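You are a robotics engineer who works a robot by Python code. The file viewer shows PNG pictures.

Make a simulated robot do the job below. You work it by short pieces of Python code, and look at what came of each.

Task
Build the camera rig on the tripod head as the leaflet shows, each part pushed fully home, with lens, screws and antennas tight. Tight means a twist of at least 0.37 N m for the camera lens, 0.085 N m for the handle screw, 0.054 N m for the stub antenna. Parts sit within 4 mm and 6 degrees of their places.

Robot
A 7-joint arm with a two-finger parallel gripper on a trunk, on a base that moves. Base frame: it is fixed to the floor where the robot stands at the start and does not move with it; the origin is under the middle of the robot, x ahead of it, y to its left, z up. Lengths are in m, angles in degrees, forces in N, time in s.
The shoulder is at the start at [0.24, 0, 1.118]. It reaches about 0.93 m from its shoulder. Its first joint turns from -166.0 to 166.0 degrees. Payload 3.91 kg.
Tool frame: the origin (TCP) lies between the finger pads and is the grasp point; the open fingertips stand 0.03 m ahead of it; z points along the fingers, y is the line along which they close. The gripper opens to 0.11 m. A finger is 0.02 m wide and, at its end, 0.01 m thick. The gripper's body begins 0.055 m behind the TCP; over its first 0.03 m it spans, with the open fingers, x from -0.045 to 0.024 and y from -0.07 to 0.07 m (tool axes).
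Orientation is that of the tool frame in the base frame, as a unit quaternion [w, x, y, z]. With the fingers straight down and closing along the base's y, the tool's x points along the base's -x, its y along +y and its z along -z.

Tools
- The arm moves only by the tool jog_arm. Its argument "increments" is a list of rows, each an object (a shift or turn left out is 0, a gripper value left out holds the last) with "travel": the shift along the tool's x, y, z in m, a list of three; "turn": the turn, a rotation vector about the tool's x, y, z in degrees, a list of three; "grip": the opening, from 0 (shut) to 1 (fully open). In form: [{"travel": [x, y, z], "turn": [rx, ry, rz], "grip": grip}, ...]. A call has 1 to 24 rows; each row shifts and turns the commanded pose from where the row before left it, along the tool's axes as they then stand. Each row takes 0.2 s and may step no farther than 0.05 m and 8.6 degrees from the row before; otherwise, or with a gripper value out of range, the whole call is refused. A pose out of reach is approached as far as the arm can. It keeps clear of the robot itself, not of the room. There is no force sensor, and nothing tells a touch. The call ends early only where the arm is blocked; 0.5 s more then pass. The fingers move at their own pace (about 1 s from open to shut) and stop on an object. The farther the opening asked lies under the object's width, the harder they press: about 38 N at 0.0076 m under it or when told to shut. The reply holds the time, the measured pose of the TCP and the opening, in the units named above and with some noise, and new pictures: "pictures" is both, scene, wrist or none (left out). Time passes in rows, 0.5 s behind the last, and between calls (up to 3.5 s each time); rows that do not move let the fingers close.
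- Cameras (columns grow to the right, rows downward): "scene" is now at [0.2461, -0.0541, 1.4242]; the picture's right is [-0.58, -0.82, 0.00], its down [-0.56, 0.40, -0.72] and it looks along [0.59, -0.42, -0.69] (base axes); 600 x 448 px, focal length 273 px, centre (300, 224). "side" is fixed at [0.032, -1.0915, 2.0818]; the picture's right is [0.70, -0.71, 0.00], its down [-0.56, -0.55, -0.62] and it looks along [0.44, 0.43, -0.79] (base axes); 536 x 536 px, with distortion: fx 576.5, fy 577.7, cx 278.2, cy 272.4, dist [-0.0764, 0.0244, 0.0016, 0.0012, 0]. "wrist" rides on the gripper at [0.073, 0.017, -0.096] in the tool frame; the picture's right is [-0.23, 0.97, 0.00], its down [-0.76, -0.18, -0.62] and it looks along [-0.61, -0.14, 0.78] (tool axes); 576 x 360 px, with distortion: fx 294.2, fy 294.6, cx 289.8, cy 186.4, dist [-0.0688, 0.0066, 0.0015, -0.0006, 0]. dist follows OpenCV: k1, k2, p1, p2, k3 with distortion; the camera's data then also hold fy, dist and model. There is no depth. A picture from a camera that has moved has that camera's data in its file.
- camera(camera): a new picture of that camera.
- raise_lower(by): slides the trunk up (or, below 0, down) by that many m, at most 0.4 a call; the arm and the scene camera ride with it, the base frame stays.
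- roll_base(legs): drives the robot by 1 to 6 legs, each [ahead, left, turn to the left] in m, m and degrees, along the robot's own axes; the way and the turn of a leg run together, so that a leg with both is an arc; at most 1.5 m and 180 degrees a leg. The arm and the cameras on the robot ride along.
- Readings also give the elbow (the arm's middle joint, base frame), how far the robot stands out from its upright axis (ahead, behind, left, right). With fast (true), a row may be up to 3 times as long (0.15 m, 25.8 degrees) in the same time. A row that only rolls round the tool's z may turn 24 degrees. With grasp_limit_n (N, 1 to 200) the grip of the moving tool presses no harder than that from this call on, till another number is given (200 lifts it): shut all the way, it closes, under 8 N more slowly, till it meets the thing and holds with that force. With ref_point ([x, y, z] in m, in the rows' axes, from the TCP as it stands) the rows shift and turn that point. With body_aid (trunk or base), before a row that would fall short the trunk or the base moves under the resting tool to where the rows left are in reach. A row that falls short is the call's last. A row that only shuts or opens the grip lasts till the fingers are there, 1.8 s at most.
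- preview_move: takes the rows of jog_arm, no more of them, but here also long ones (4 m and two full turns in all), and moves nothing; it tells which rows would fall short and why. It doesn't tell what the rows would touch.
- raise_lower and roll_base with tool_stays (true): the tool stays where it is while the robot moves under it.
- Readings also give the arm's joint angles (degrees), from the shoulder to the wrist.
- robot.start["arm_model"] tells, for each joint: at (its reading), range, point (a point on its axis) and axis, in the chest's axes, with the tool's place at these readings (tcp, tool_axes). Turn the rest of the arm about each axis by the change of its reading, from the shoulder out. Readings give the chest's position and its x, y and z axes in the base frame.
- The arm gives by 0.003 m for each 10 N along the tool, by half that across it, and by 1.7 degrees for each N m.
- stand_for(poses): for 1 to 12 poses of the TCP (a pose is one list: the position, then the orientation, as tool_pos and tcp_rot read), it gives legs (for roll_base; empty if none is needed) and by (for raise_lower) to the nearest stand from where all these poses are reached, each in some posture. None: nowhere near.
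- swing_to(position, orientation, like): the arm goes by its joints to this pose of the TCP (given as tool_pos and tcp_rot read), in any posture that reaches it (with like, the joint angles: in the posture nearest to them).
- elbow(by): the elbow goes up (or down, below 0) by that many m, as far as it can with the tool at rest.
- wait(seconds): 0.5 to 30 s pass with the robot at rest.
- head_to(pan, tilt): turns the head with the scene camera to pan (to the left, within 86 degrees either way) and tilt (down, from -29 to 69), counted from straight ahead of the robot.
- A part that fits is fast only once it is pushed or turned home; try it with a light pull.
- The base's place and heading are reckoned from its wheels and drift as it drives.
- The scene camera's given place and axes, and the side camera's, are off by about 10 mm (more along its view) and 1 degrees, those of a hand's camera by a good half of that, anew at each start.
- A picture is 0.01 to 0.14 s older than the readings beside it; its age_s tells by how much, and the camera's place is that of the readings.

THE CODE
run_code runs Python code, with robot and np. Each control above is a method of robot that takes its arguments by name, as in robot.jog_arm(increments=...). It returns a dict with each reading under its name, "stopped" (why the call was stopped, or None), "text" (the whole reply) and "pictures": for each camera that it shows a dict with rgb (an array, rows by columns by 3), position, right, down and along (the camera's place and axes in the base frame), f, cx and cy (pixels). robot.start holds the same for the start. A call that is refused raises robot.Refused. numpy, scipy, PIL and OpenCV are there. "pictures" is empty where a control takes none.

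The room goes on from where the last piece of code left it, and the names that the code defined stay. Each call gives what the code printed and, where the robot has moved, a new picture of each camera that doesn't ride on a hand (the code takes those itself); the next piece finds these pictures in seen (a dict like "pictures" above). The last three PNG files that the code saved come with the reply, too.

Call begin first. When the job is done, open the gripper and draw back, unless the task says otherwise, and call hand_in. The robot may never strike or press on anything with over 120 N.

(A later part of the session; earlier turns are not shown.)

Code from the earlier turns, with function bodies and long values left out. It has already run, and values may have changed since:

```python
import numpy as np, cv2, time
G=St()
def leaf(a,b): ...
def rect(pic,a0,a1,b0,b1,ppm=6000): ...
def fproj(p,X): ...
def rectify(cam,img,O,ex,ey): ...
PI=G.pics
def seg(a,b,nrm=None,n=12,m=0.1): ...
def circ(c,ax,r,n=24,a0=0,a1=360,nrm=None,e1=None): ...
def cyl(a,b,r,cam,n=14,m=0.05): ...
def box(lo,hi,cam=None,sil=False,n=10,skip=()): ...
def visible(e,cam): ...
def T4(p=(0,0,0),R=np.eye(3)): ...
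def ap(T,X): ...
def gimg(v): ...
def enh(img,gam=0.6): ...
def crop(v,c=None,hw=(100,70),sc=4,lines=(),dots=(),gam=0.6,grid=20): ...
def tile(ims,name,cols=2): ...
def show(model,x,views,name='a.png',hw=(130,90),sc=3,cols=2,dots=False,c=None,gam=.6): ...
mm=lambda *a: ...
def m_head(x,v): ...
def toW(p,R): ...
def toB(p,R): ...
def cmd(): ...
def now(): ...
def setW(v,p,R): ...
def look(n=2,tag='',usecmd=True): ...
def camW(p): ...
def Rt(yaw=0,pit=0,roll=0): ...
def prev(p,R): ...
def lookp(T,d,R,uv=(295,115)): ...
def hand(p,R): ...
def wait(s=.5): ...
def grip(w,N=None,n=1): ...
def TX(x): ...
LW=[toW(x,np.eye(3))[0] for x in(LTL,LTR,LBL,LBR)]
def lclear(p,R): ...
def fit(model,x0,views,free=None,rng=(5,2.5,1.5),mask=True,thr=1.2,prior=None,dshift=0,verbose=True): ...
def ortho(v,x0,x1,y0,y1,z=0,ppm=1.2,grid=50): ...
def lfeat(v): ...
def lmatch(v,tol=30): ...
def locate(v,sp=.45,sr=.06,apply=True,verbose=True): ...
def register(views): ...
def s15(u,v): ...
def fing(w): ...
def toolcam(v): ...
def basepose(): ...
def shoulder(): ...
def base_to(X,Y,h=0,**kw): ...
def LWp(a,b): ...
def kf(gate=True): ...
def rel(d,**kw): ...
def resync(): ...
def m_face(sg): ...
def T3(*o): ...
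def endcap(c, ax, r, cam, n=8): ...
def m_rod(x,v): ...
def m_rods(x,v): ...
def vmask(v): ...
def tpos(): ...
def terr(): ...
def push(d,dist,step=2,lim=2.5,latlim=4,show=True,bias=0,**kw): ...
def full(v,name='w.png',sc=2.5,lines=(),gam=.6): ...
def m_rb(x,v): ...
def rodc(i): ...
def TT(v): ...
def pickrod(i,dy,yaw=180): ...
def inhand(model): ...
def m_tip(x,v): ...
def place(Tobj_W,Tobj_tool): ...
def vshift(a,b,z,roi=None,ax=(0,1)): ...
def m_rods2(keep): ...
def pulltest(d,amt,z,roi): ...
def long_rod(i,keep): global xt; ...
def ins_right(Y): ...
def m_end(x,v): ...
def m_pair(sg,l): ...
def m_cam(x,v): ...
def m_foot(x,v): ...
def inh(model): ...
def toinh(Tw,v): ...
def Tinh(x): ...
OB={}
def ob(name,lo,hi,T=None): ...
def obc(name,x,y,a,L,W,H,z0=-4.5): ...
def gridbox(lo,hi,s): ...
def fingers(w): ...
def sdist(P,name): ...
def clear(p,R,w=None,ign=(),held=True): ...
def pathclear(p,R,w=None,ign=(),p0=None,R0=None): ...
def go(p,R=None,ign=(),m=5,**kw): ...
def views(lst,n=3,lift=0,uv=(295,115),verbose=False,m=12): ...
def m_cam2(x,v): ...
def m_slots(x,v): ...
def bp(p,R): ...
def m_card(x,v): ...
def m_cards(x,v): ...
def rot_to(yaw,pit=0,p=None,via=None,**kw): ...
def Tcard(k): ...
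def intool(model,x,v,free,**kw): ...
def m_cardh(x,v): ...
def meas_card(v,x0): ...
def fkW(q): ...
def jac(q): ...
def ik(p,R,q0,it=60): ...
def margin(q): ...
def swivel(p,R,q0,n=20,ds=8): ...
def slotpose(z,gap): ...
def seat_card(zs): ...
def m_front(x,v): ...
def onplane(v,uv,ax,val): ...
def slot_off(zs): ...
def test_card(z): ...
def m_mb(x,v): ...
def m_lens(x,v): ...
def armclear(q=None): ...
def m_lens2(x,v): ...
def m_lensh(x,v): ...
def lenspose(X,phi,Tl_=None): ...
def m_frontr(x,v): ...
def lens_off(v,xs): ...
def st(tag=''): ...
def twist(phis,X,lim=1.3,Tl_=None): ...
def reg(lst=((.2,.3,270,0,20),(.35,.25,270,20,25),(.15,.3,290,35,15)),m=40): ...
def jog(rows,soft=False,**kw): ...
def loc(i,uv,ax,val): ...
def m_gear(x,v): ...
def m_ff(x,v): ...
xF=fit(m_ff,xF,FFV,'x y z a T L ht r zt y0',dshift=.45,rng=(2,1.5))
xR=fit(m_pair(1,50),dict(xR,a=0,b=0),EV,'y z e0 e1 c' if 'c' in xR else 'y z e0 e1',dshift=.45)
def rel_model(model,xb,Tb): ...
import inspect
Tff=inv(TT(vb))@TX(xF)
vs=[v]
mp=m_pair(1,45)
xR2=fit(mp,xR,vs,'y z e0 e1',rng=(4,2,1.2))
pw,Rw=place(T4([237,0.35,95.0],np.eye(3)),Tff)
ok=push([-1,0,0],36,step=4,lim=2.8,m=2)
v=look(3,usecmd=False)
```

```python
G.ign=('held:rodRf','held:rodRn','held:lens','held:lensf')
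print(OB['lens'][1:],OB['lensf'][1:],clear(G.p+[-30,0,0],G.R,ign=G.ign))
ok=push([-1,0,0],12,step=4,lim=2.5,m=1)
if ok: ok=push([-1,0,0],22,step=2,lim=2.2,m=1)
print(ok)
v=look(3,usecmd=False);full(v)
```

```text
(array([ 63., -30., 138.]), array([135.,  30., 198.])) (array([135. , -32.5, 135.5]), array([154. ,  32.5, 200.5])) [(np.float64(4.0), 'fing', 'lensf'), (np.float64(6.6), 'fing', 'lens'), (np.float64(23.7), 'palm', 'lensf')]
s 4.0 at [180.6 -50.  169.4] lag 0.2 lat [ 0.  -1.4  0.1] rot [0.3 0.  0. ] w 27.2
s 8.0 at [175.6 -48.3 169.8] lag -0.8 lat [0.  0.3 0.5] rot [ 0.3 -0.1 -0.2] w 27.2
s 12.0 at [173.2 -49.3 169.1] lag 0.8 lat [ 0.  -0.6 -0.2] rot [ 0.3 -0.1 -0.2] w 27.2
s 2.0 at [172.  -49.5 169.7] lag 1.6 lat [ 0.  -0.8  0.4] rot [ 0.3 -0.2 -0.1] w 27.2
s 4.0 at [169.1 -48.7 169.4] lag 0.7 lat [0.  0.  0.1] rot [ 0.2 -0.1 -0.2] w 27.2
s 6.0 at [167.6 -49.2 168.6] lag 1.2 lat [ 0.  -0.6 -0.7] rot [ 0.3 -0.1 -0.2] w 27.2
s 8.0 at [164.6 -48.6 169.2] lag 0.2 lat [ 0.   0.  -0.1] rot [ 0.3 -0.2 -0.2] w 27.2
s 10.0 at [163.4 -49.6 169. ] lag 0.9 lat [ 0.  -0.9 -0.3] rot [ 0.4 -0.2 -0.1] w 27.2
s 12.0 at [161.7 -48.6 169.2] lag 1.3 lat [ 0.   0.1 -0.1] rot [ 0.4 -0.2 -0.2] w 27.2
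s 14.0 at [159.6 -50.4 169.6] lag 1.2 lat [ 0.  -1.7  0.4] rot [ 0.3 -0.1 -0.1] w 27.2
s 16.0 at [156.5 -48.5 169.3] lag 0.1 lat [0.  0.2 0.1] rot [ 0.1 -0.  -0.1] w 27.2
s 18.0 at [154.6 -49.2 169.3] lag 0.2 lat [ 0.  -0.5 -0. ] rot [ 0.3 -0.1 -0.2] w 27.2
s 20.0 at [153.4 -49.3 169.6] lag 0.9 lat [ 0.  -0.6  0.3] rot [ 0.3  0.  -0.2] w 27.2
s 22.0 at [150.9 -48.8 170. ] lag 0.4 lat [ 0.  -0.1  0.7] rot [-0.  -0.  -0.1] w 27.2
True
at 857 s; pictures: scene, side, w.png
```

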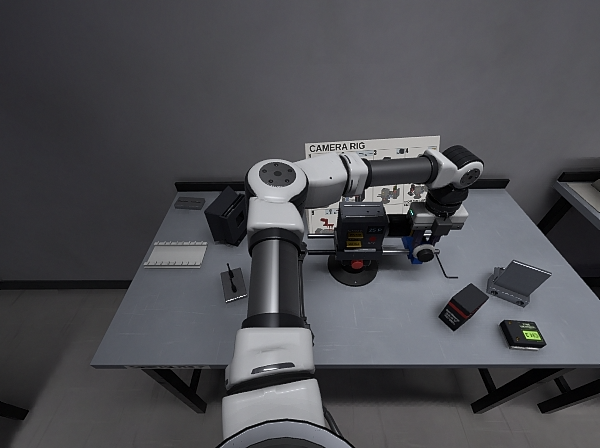

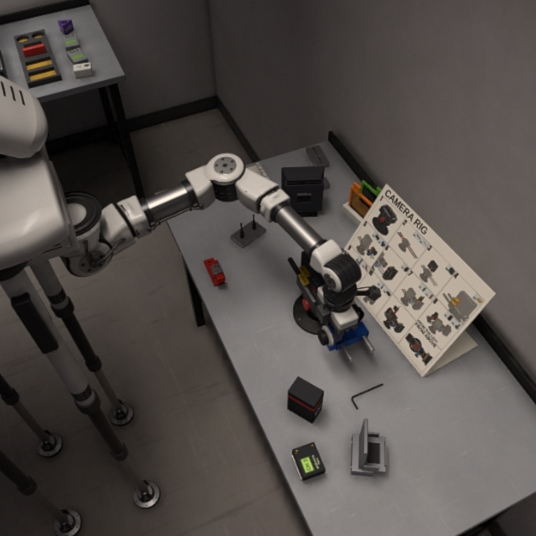

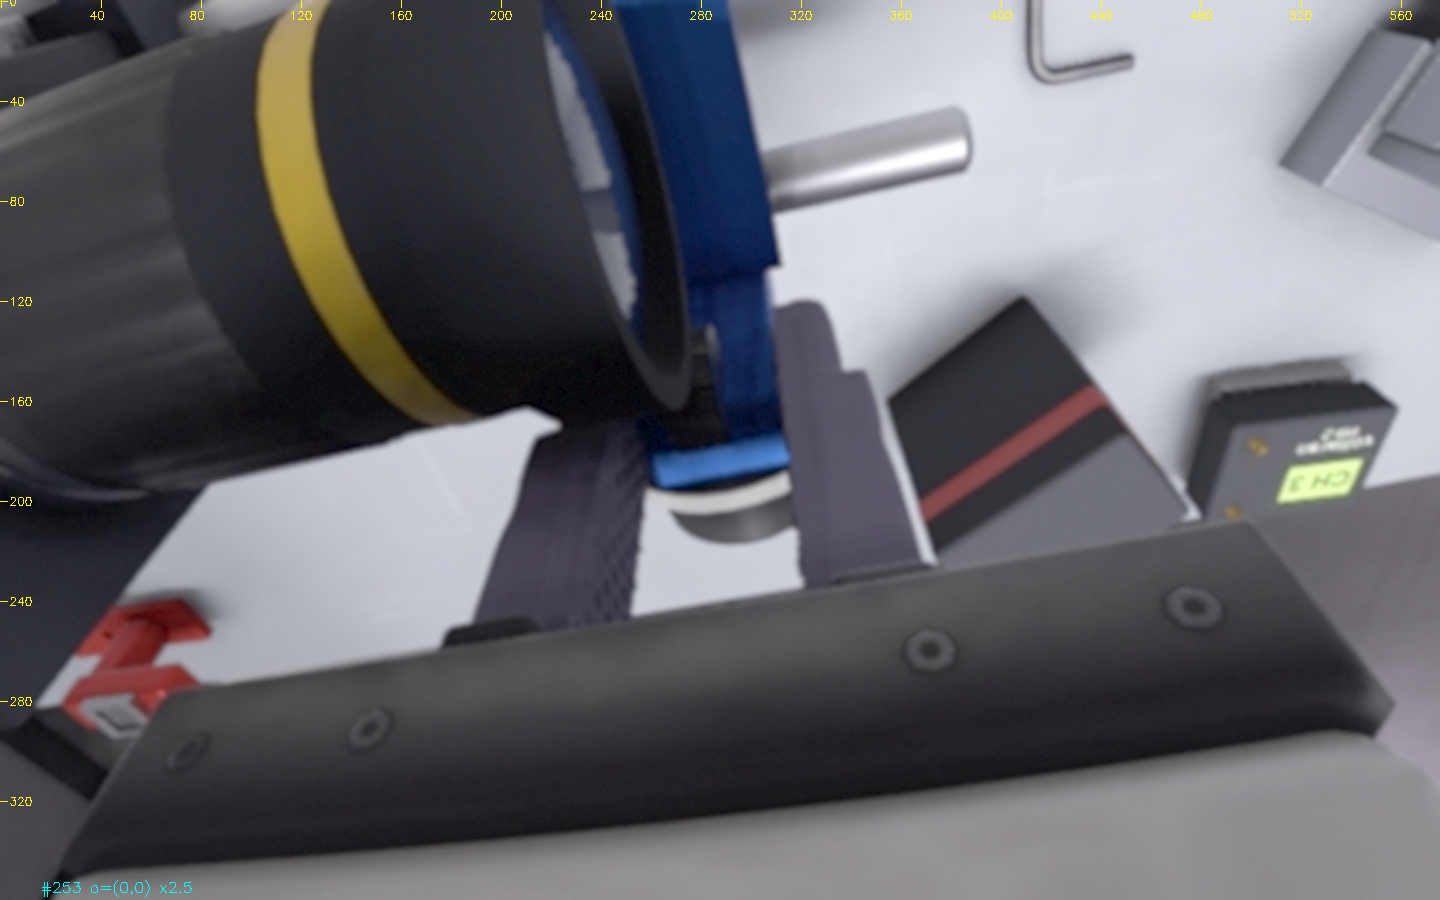

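```python
G.ign=('held:rodRf','held:rodRn','held:lens','held:lensf','held:ring')
for X in (110,100,96,92): print(X,clear(np.r_[X,G.p[1:]],G.R,ign=G.ign))
ok=push([-1,0,0],48,step=3,lim=2.5,m=1)
print(ok)
v=look(3,usecmd=False);full(v)
```

```text
110 [(np.float64(4.1), 'fing', 'lensf'), (np.float64(6.0), 'palm', 'body'), (np.float64(6.6), 'fing', 'lens')]
100 [(np.float64(4.3), 'fing', 'lensf'), (np.float64(6.0), 'palm', 'body'), (np.float64(6.6), 'fing', 'lens')]
96 [(np.float64(6.0), 'palm', 'body'), (np.float64(6.6), 'fing', 'lens'), (np.float64(6.6), 'fing', 'ring')]
92 [(np.float64(3.3), 'fing', 'body'), (np.float64(6.0), 'palm', 'body'), (np.float64(6.6), 'fing', 'lens')]
s 3.0 at [148.2 -49.5 169.3] lag 0.8 lat [ 0.  -0.9  0.1] rot [ 0.2 -0.  -0.1] w 27.2
s 6.0 at [144.4 -49.1 168.6] lag -0.0 lat [ 0.  -0.4 -0.7] rot [ 0.3 -0.1 -0.2] w 27.2
s 9.0 at [143.3 -49.7 169.6] lag 1.8 lat [ 0.  -1.   0.3] rot [ 0.3 -0.1 -0.1] w 27.2
s 12.0 at [139.1 -49.5 169.5] lag 0.6 lat [ 0.  -0.8  0.2] rot [ 0.3 -0.1 -0.1] w 27.2
s 15.0 at [136.3 -49.  168.8] lag 0.9 lat [ 0.  -0.4 -0.5] rot [ 0.2 -0.1 -0.2] w 27.2
s 18.0 at [133.6 -49.4 169.6] lag 1.2 lat [ 0.  -0.7  0.3] rot [ 0.2 -0.1 -0.2] w 27.2
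s 21.0 at [130.1 -48.9 169.8] lag 0.7 lat [ 0.  -0.2  0.5] rot [ 0.  -0.1 -0.2] w 27.2
s 24.0 at [127.2 -48.5 169.1] lag 0.7 lat [ 0.   0.2 -0.2] rot [ 0.   0.  -0.2] w 27.2
s 27.0 at [123.9 -47.9 170. ] lag 0.4 lat [0.  0.7 0.7] rot [-0.  -0.  -0.1] w 27.2
s 30.0 at [121.1 -49.6 169.4] lag 0.7 lat [ 0.  -1.   0.1] rot [ 0.1 -0.1 -0.1] w 27.2
s 33.0 at [117.4 -48.2 169.7] lag 0.0 lat [0.  0.4 0.4] rot [ 0.3 -0.1 -0.2] w 27.2
s 36.0 at [114.9 -47.9 169.2] lag 0.5 lat [ 0.   0.8 -0.1] rot [-0.  -0.1 -0.1] w 27.2
s 39.0 at [112.8 -49.5 168.6] lag 1.4 lat [ 0.  -0.8 -0.7] rot [ 0.3 -0.1 -0.2] w 27.2
s 42.0 at [108.8 -49.  169.1] lag 0.4 lat [ 0.  -0.4 -0.2] rot [ 0.3 -0.1 -0.2] w 27.2
s 45.0 at [105.5 -48.5 168.8] lag 0.1 lat [ 0.   0.2 -0.5] rot [ 0.1 -0.  -0.2] w 27.2
s 48.0 at [103.  -49.  169.4] lag 0.6 lat [ 0.  -0.3  0.1] rot [-0.1  0.  -0.1] w 27.2
True
at 865 s; pictures: scene, side, w.png
```

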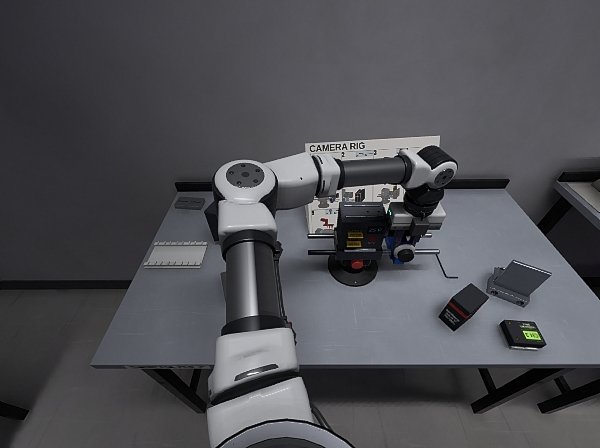

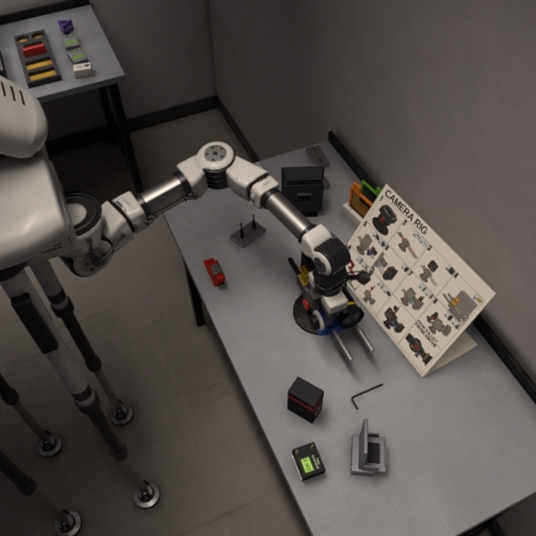

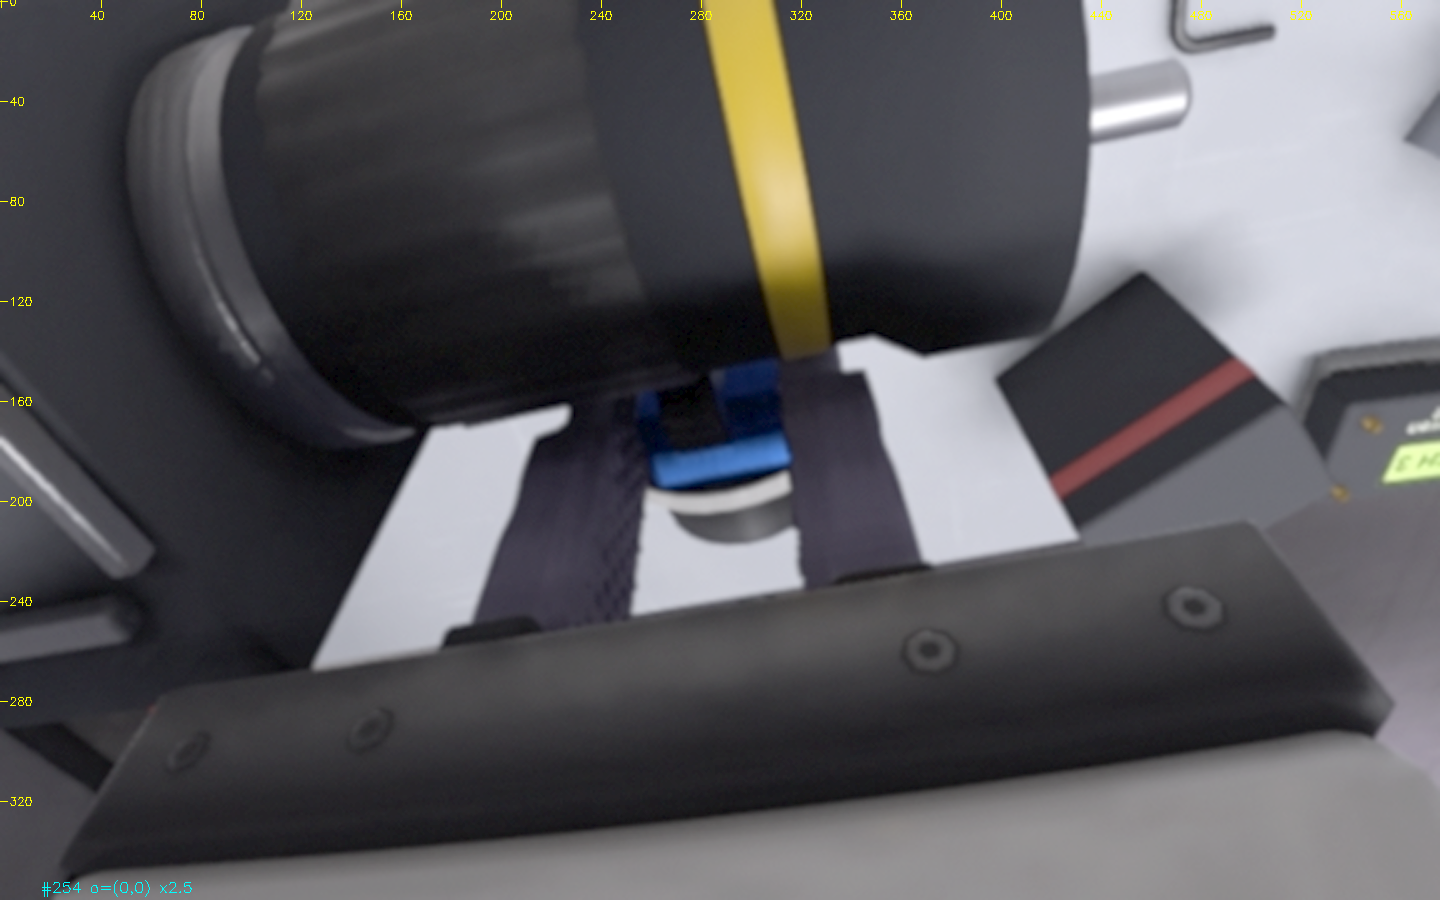

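```python
ok=push([-1,0,0],6,step=2,lim=2.5,m=1)
grip(33,n=3);wait();st()
G.held=None;G.ign=()
print(clear(G.p,G.R))
go(G.p+[0,0,35],m=1,step=8);go(G.p+[15,-15,40],m=1);wait();st()
v=look(3);full(v)
```

```text
s 2.0 at [100.8 -47.8 169.8] lag 0.4 lat [0.  0.9 0.5] rot [-0.   0.  -0.2] w 27.2
s 4.0 at [ 99.  -49.  169.5] lag 0.6 lat [ 0.  -0.3  0.2] rot [ 0.1 -0.1 -0.2] w 27.2
s 6.0 at [ 96.  -49.1 169.1] lag -0.4 lat [ 0.  -0.5 -0.2] rot [ 0.3 -0.2 -0.1] w 27.2
 t 868.2 p [ 97.2 -49.6 169.7] err [ 0.7 -1.   0.4] [-0.3 -0.1 -0.1] w 33.5 q [-19.  98.  96.  94.  82.  83. -74.] elb [-239. -179.  410.] (100, 'fore', 'body')
[(np.float64(4.5), 'fing', 'lensf'), (np.float64(4.6), 'fing', 'body'), (np.float64(6.0), 'palm', 'body')]
 t 871.5 p [111.3 -63.3 243.3] err [-0.   0.3 -0.8] [-0.3 -0.1 -0.1] w 33.5 q [-18. 102.  90.  94.  77.  89. -76.] elb [-230. -184.  445.] (174, 'fore', 'body')
at 872 s; pictures: scene, side, w.png
```

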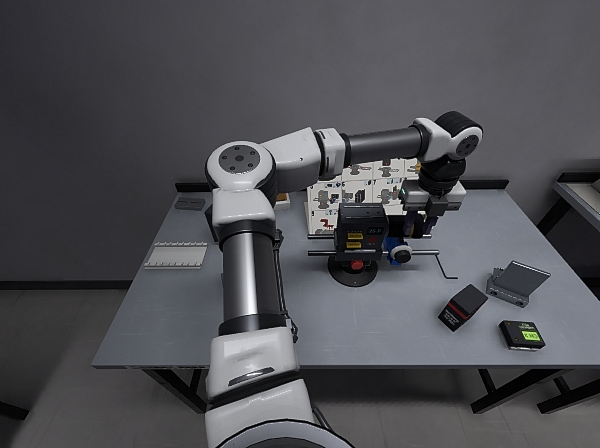

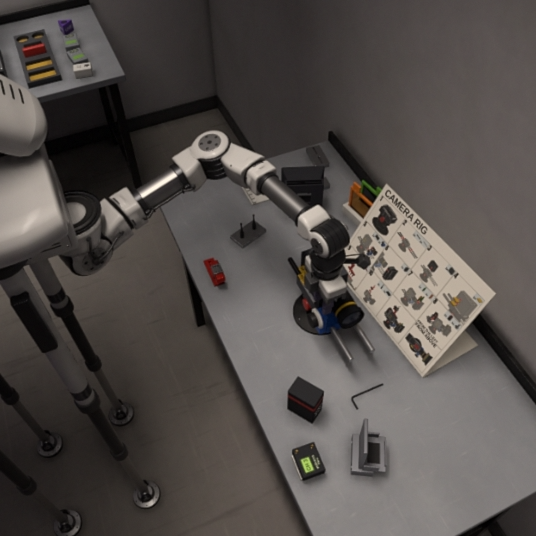

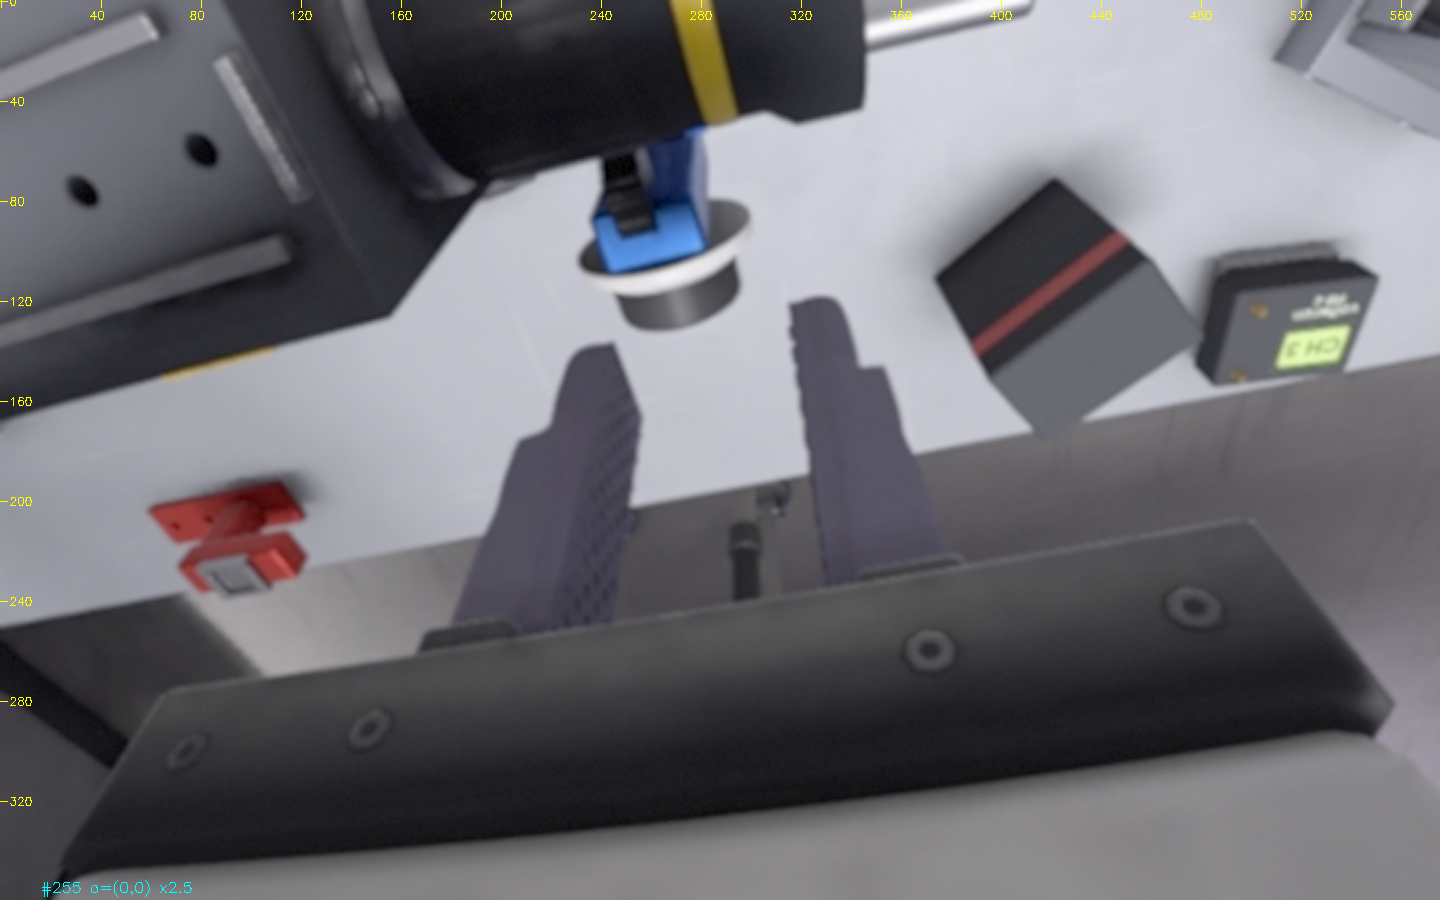

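```python
grip(0,N=10,n=2)
go([127,-48.8,243],Rt(180));go([127,-48.8,171.5],m=2,step=15);wait();st()
v0=look(2)
ok=push([-1,0,0],32,step=2,lim=3.6,m=1)
print(ok)
v=look(3,usecmd=False);full(v)
```

```text
t 876.8 p [126.3 -47.6 170.7] err [-0.6  1.  -0.7] [ 0.  -0.1 -0.1] w 0.3 q [-14.  97.  96.  90.  83.  84. -75.] elb [-211. -175.  409.] (107, 'fore', 'body')
s 2.0 at [124.7 -49.3 170.6] lag -0.3 lat [ 0.  -0.5 -0.9] rot [-0.  -0.1 -0.2] w 0.3
s 4.0 at [121.7 -48.8 171.7] lag -1.3 lat [ 0.  -0.   0.2] rot [ 0.  -0.3 -0.2] w 0.3
s 6.0 at [120.1 -49.  171.6] lag -0.9 lat [ 0.  -0.2  0.1] rot [ 0.  -0.2 -0.1] w 0.3
s 8.0 at [119.  -48.4 171.8] lag 0.0 lat [0.  0.4 0.3] rot [ 0.  -0.3 -0.1] w 0.3
s 10.0 at [117.3 -49.3 171.1] lag 0.3 lat [ 0.  -0.5 -0.4] rot [ 0.1 -0.3 -0.2] w 0.3
s 12.0 at [116.6 -48.9 171.4] lag 1.6 lat [ 0.  -0.1 -0.1] rot [ 0.1 -0.4 -0.1] w 0.3
s 14.0 at [115.9 -49.2 172. ] lag 2.9 lat [ 0.  -0.4  0.5] rot [ 0.  -0.6 -0.2] w 0.3
s 16.0 at [115.7 -49.5 171.7] lag 4.7 lat [ 0.  -0.7  0.2] rot [ 0.1 -0.8 -0.3] w 0.3
False
at 880 s; pictures: scene, side, w.png
```

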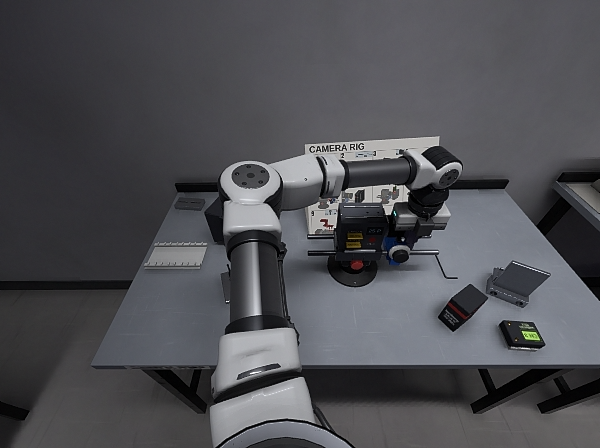

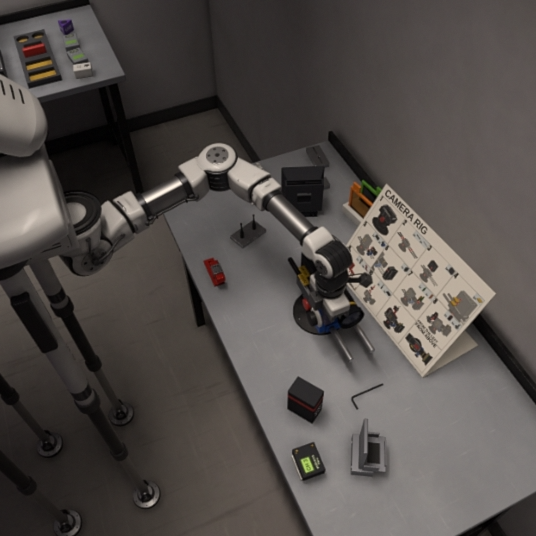

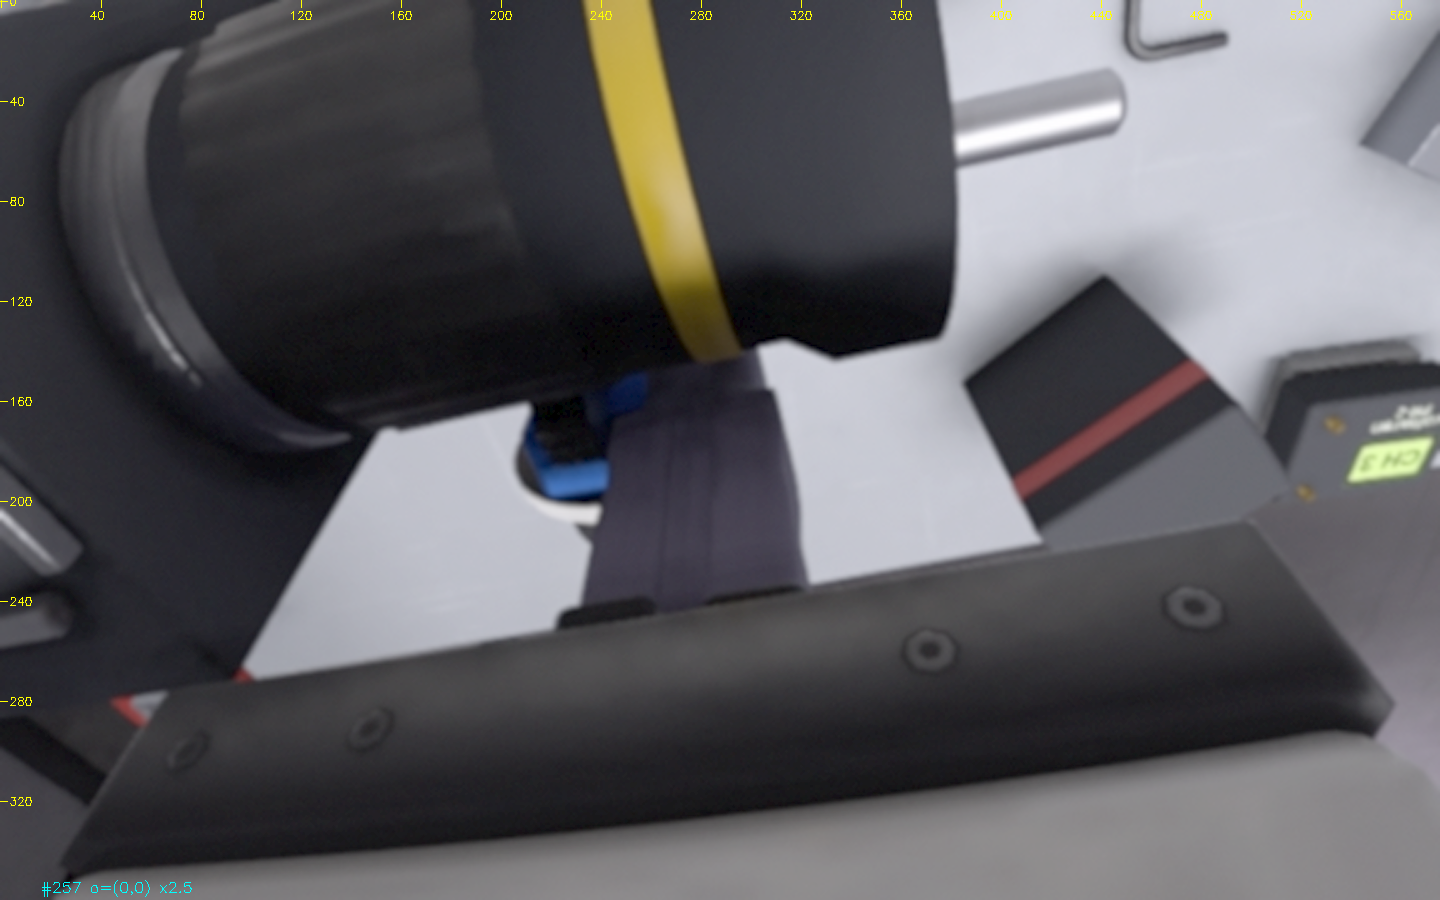

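```python
go([126,-48.8,171.5],m=1,step=4,free=False);go([126,-55,260],m=1)
ob('ffb',[74,-44.6,82],[115,44.6,109]);ob('fft',[78,-61,82],[111,-30,171]);ob('ffk',[66,-86,114],[123,-61,166])
grip(60,N=200)
vs=views([(90,25,200,[80,-45,100]),(0,20,190,[80,-45,100]),(30,35,190,[75,-45,100])],n=3,verbose=True)
tile([crop(w,[75,-45,110],(130,90),3.5) for w in vs],'a.png',2)
print([ (i,p.get('tag')) for i,p in enumerate(PI) if p.get('tag')][:60])
```

```text
d=288 t 888.9 p [188.3 -46.  228.3] err [-0.3  1.   0.5] [-0.3  0.2 -0. ] w 60.2 q [ 12. 105. 107.  63.  76. 106.  20.] elb [ -53. -193.  449.] (170, 'fore', 'lensf')
d=246 t 894.2 p [  82.2 -112.5  204.9] err [ 0.9  0.3 -1.8] [-0.1  0.3 -0.2] w 60.2 q [-25. 107.  95. 120.  98.  80.  83.] elb [-271. -201.  467.] (172, 'fore', 'body')
d=246 t 897.6 p [ 122.3 -125.2  186.4] err [-0.3 -0.1  0.7] [-0.  -0.  -0.2] w 60.2 q [ -6. 108. 105. 113. 103.  95.  43.] elb [-158. -183.  471.] (181, 'fore', 'ffk')
[]
at 898 s; pictures: scene, side, a.png
```

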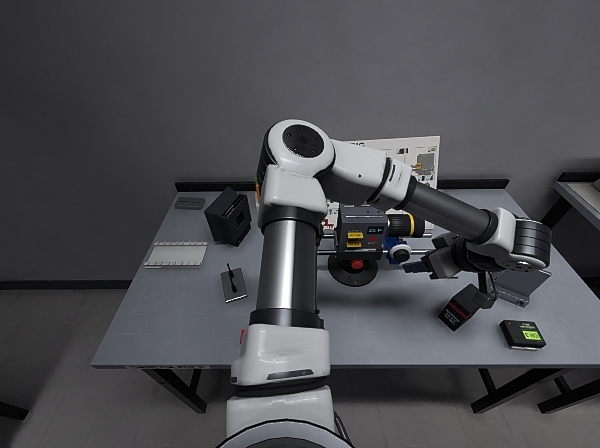

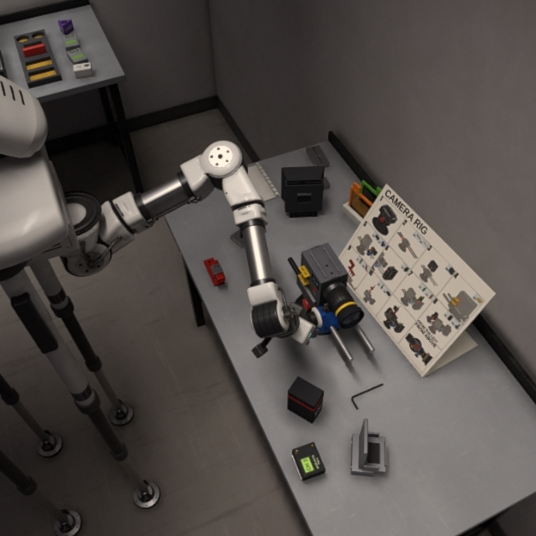

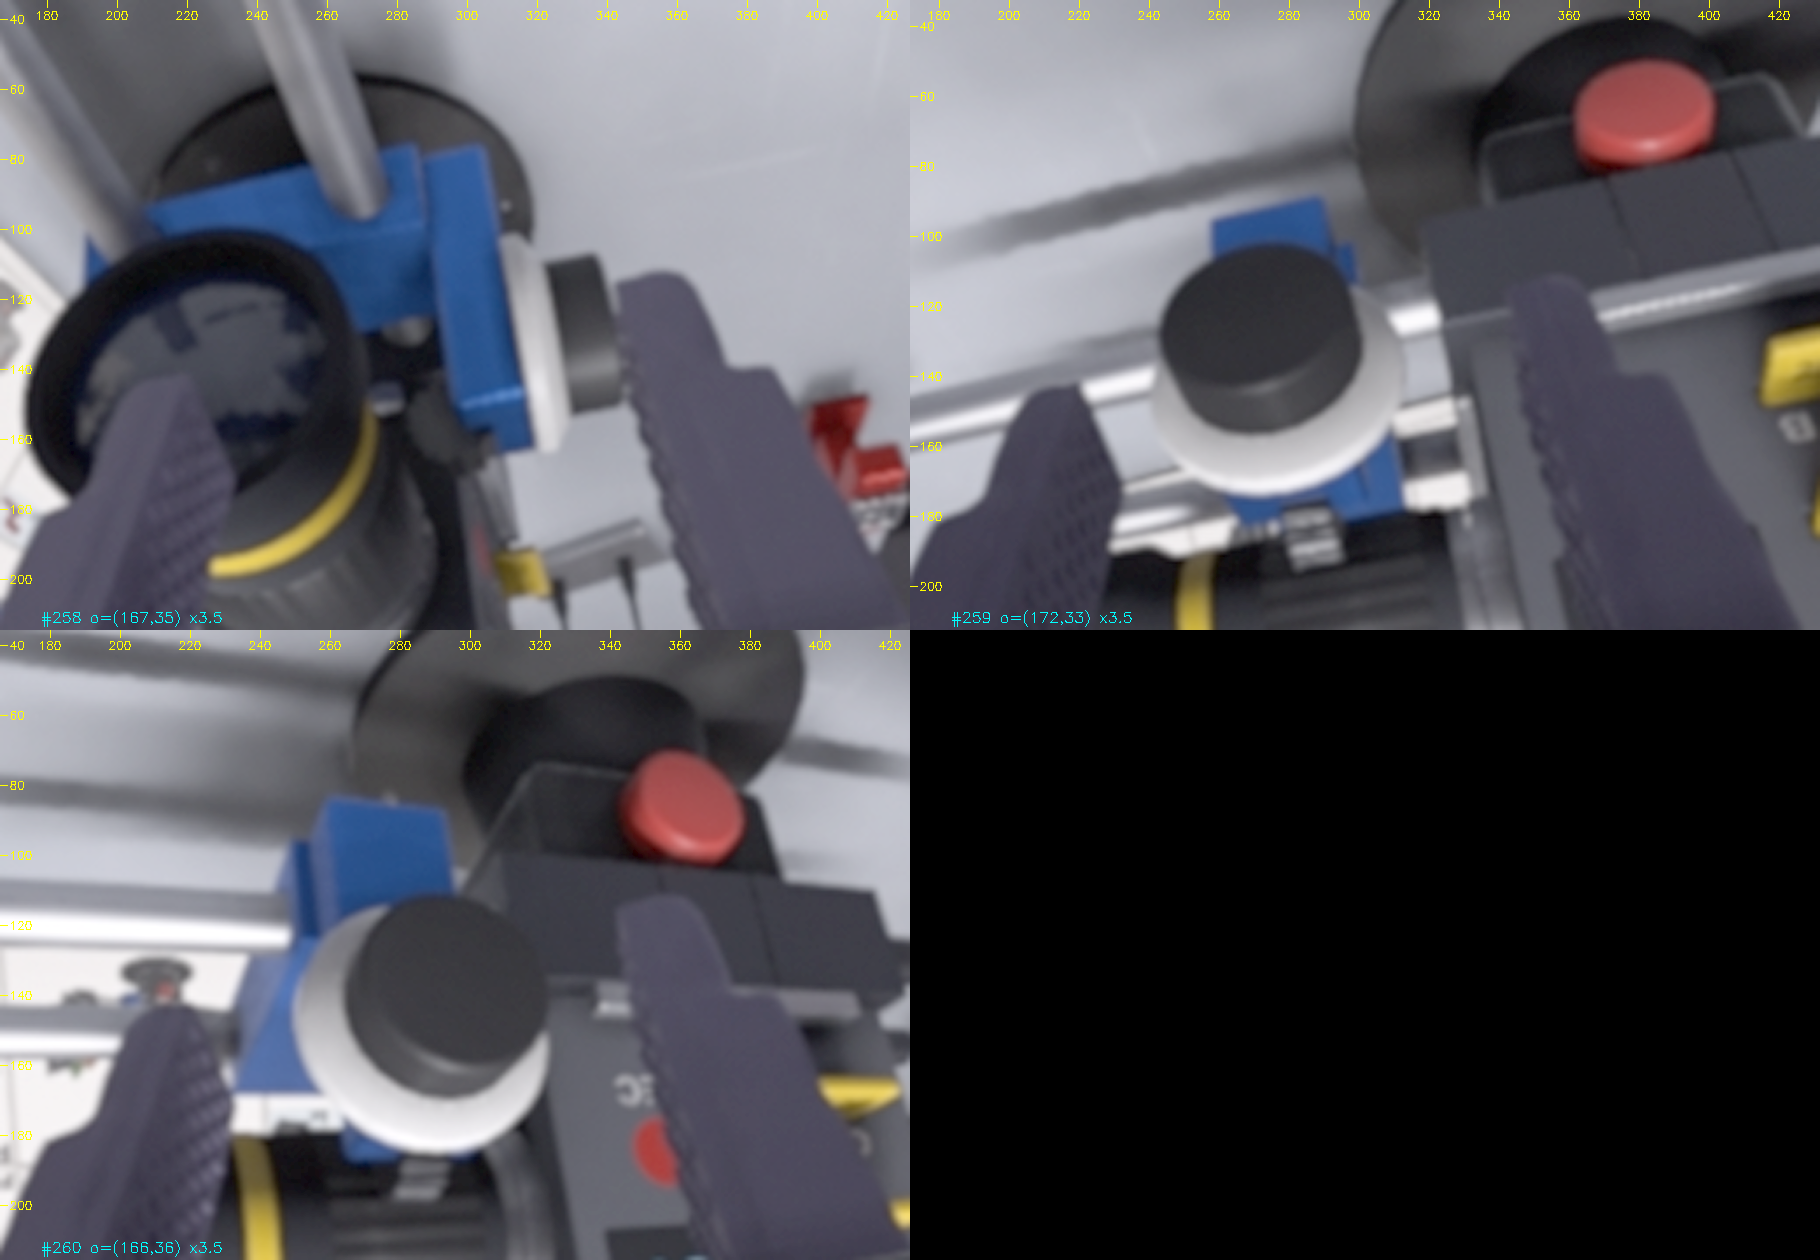

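```python
xF2=dict(xF,x=94,y=0.2,z=95.3,a=0,b=0)
def m_ff2(x,v):
    def ef(cam):
        h=x['T']/2;g=x['Tt']/2
        E=box([-g,x['y1'],-13.6],[g,x['y0'],x['zt']],n=10)
        E=[e for e in E]
        E+=box([-h,-x['L']/2,-x['hb']],[h,x['L']/2,x['ht']],skip=('y-',),n=12)
        return E
    return TX(x),ef
xF2=fit(m_ff2,xF2,vs,'x',rng=(5,3,1.5));xF2=fit(m_ff2,xF2,vs,'x y z a b',rng=(2,1.2))
show(m_ff2,xF2,vs,hw=(110,80),sc=4)
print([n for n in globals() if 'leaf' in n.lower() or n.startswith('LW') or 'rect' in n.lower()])
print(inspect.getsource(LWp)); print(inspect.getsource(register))
```

```text
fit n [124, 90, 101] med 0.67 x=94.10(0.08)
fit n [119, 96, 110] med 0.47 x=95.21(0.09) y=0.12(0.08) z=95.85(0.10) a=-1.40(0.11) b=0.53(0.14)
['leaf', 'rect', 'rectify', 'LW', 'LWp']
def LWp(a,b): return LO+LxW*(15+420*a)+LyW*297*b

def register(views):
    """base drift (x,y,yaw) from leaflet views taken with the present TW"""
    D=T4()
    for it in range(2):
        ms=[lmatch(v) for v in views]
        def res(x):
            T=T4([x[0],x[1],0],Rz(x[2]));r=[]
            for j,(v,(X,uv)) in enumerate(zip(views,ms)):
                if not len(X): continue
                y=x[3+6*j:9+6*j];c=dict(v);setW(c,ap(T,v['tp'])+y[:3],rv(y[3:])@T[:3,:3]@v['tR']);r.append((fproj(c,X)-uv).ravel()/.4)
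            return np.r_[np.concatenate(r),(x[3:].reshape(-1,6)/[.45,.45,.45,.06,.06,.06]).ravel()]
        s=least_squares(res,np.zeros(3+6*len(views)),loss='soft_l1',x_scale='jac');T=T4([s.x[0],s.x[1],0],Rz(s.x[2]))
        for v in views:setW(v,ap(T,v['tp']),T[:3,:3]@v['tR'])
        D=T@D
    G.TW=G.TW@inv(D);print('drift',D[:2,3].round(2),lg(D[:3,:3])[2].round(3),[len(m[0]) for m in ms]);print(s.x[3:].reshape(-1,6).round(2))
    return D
at 898 s; pictures: a.png
```

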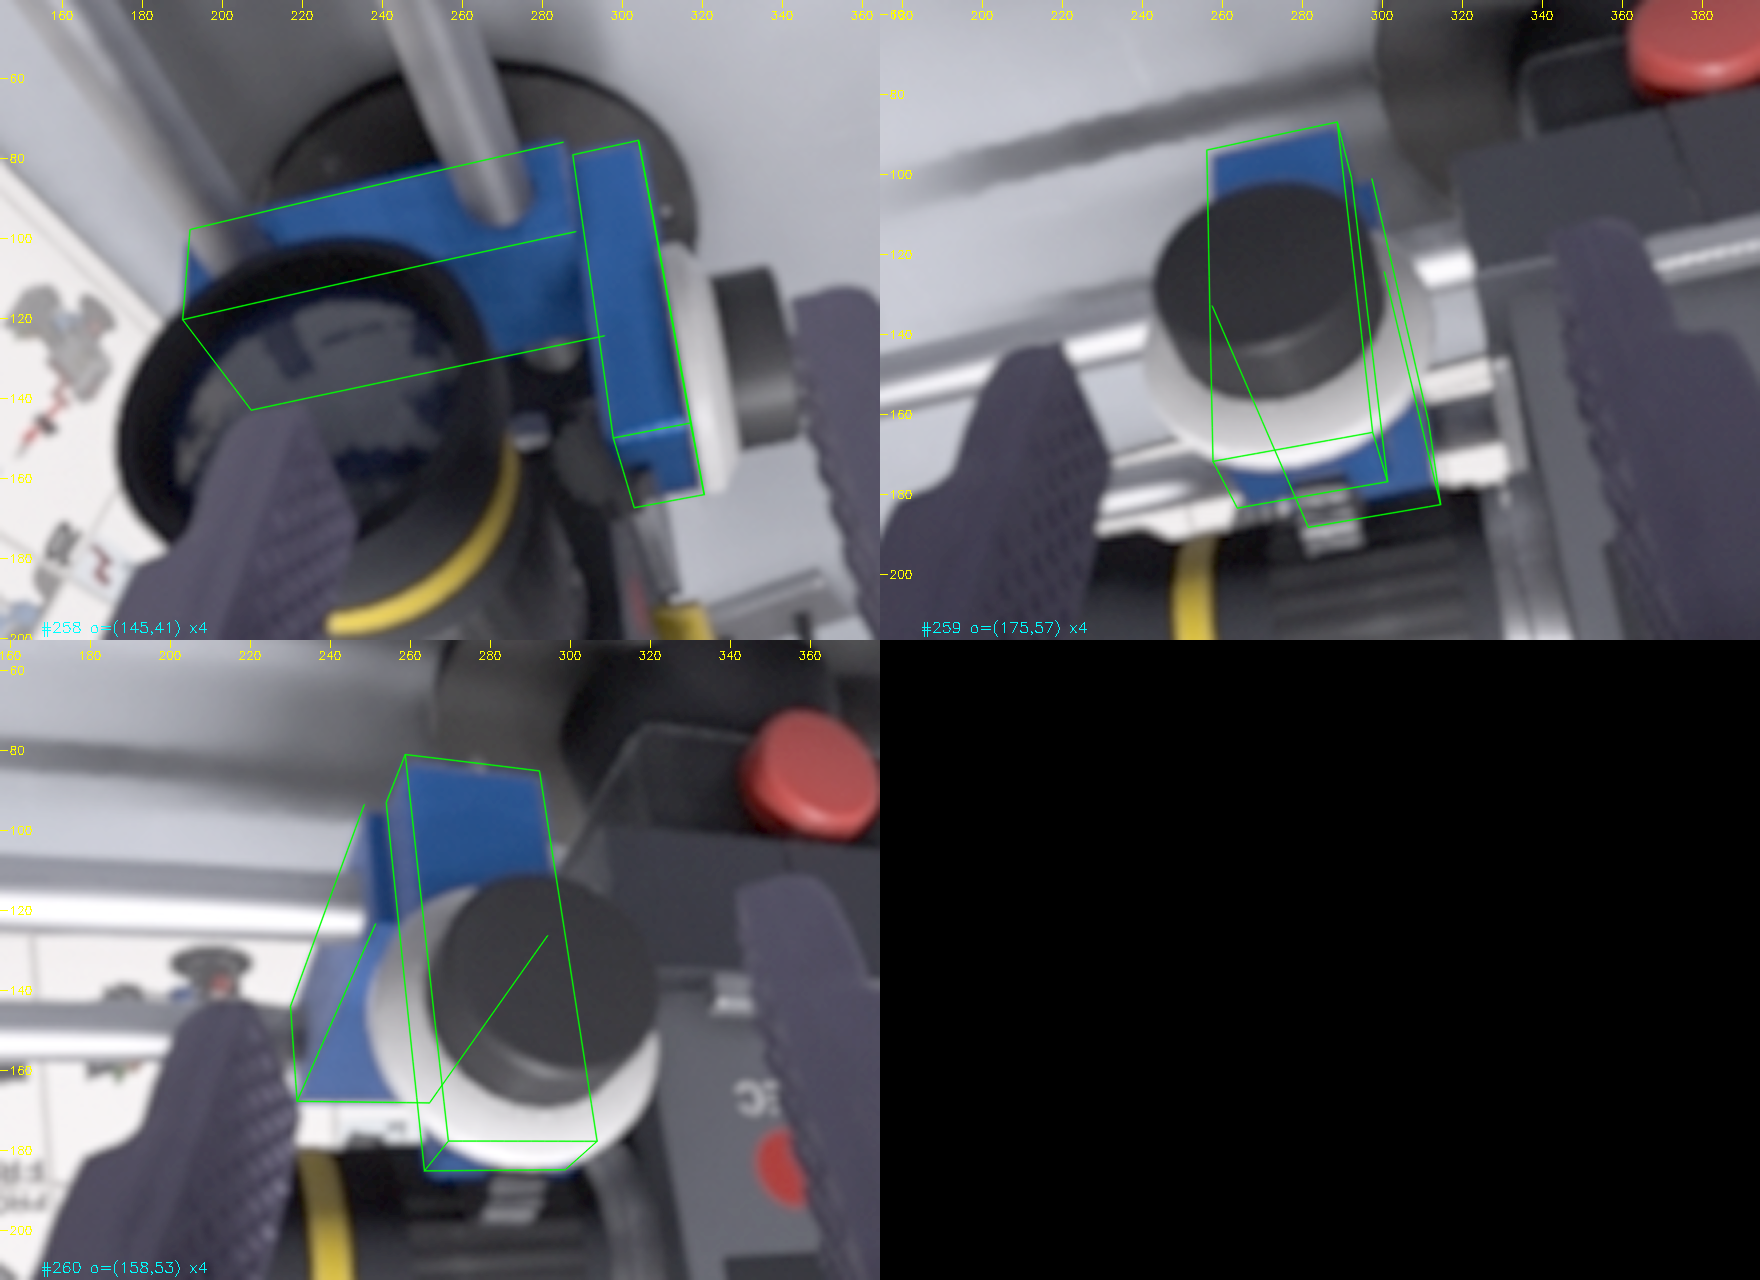

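```python
print(type(leaf), type(rect), type(LW)); 
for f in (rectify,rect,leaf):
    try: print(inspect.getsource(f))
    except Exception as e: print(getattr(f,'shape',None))
# which earlier wrist pictures see panel 6 / 'from above' panel best
for name,(a,b) in dict(p5=(.12,.5),p6=(.37,.5),p7=(.62,.5),p8=(.87,.5),p12=(.87,.82)).items():
    P=LWp(a,b);L=[]
    for i,v in enumerate(PI):
        if v.get('cam')=='wrist' and 'tp' in v:
            d=P-v['position']
            if d@v['along']>0.7*np.linalg.norm(d):
                uv=fproj(v,P)[0]
                if 40<uv[0]<540 and 30<uv[1]<220: L.append((round(np.linalg.norm(d)),i))
    print(name,P.round(0),sorted(L)[:6])
```

```text
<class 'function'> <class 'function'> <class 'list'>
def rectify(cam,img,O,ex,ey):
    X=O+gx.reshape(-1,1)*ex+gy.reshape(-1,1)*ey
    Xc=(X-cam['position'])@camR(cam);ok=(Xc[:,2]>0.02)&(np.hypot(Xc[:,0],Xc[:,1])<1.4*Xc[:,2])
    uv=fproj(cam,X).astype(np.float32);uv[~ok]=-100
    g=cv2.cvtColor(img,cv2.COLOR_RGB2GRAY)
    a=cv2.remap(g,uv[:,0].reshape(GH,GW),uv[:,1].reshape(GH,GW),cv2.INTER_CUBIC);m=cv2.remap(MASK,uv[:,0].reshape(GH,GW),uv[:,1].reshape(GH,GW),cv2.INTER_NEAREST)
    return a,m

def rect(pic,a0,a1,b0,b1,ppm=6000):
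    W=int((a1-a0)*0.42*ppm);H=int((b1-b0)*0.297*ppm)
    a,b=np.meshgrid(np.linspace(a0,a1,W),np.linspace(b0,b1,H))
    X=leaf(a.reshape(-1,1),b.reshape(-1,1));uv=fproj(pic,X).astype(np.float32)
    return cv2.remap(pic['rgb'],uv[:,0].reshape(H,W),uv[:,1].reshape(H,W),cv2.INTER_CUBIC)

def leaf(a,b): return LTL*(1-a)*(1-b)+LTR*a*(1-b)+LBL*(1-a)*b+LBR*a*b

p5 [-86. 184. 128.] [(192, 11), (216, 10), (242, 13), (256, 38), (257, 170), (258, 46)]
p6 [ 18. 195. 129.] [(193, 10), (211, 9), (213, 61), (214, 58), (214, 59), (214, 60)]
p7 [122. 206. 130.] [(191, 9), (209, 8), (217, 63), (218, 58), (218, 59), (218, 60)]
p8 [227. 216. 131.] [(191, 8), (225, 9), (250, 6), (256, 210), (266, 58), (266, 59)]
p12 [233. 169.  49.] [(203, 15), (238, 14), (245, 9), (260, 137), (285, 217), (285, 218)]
at 898 s; pictures: none, as the robot has not moved
```

```python
def lrect(v,a0,a1,b0,b1,ppm=6):
    W=int((a1-a0)*420*ppm);H=int((b1-b0)*297*ppm)
    a,b=np.meshgrid(np.linspace(a0,a1,W),np.linspace(b0,b1,H))
    X=LWp(a.reshape(-1,1),b.reshape(-1,1));uv=fproj(v,X).astype(np.float32)
    return cv2.remap(v['rgb'],uv[:,0].reshape(H,W),uv[:,1].reshape(H,W),cv2.INTER_CUBIC)
tile([lrect(PI[11],-.02,.28,.33,.72,7),lrect(PI[10],.22,.52,.33,.72,7),lrect(PI[9],.46,.76,.33,.72,7),lrect(PI[8],.70,1.0,.33,.72,7)],'a.png',2)
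tile([lrect(PI[14],.46,.76,.64,1.02,7),lrect(PI[15],.70,1.0,.64,1.02,7),lrect(PI[12],-.02,.28,.64,1.02,7),lrect(PI[13],.22,.52,.64,1.02,7)],'b.png',2)
```

```text
at 898 s; pictures: a.png, b.png
```

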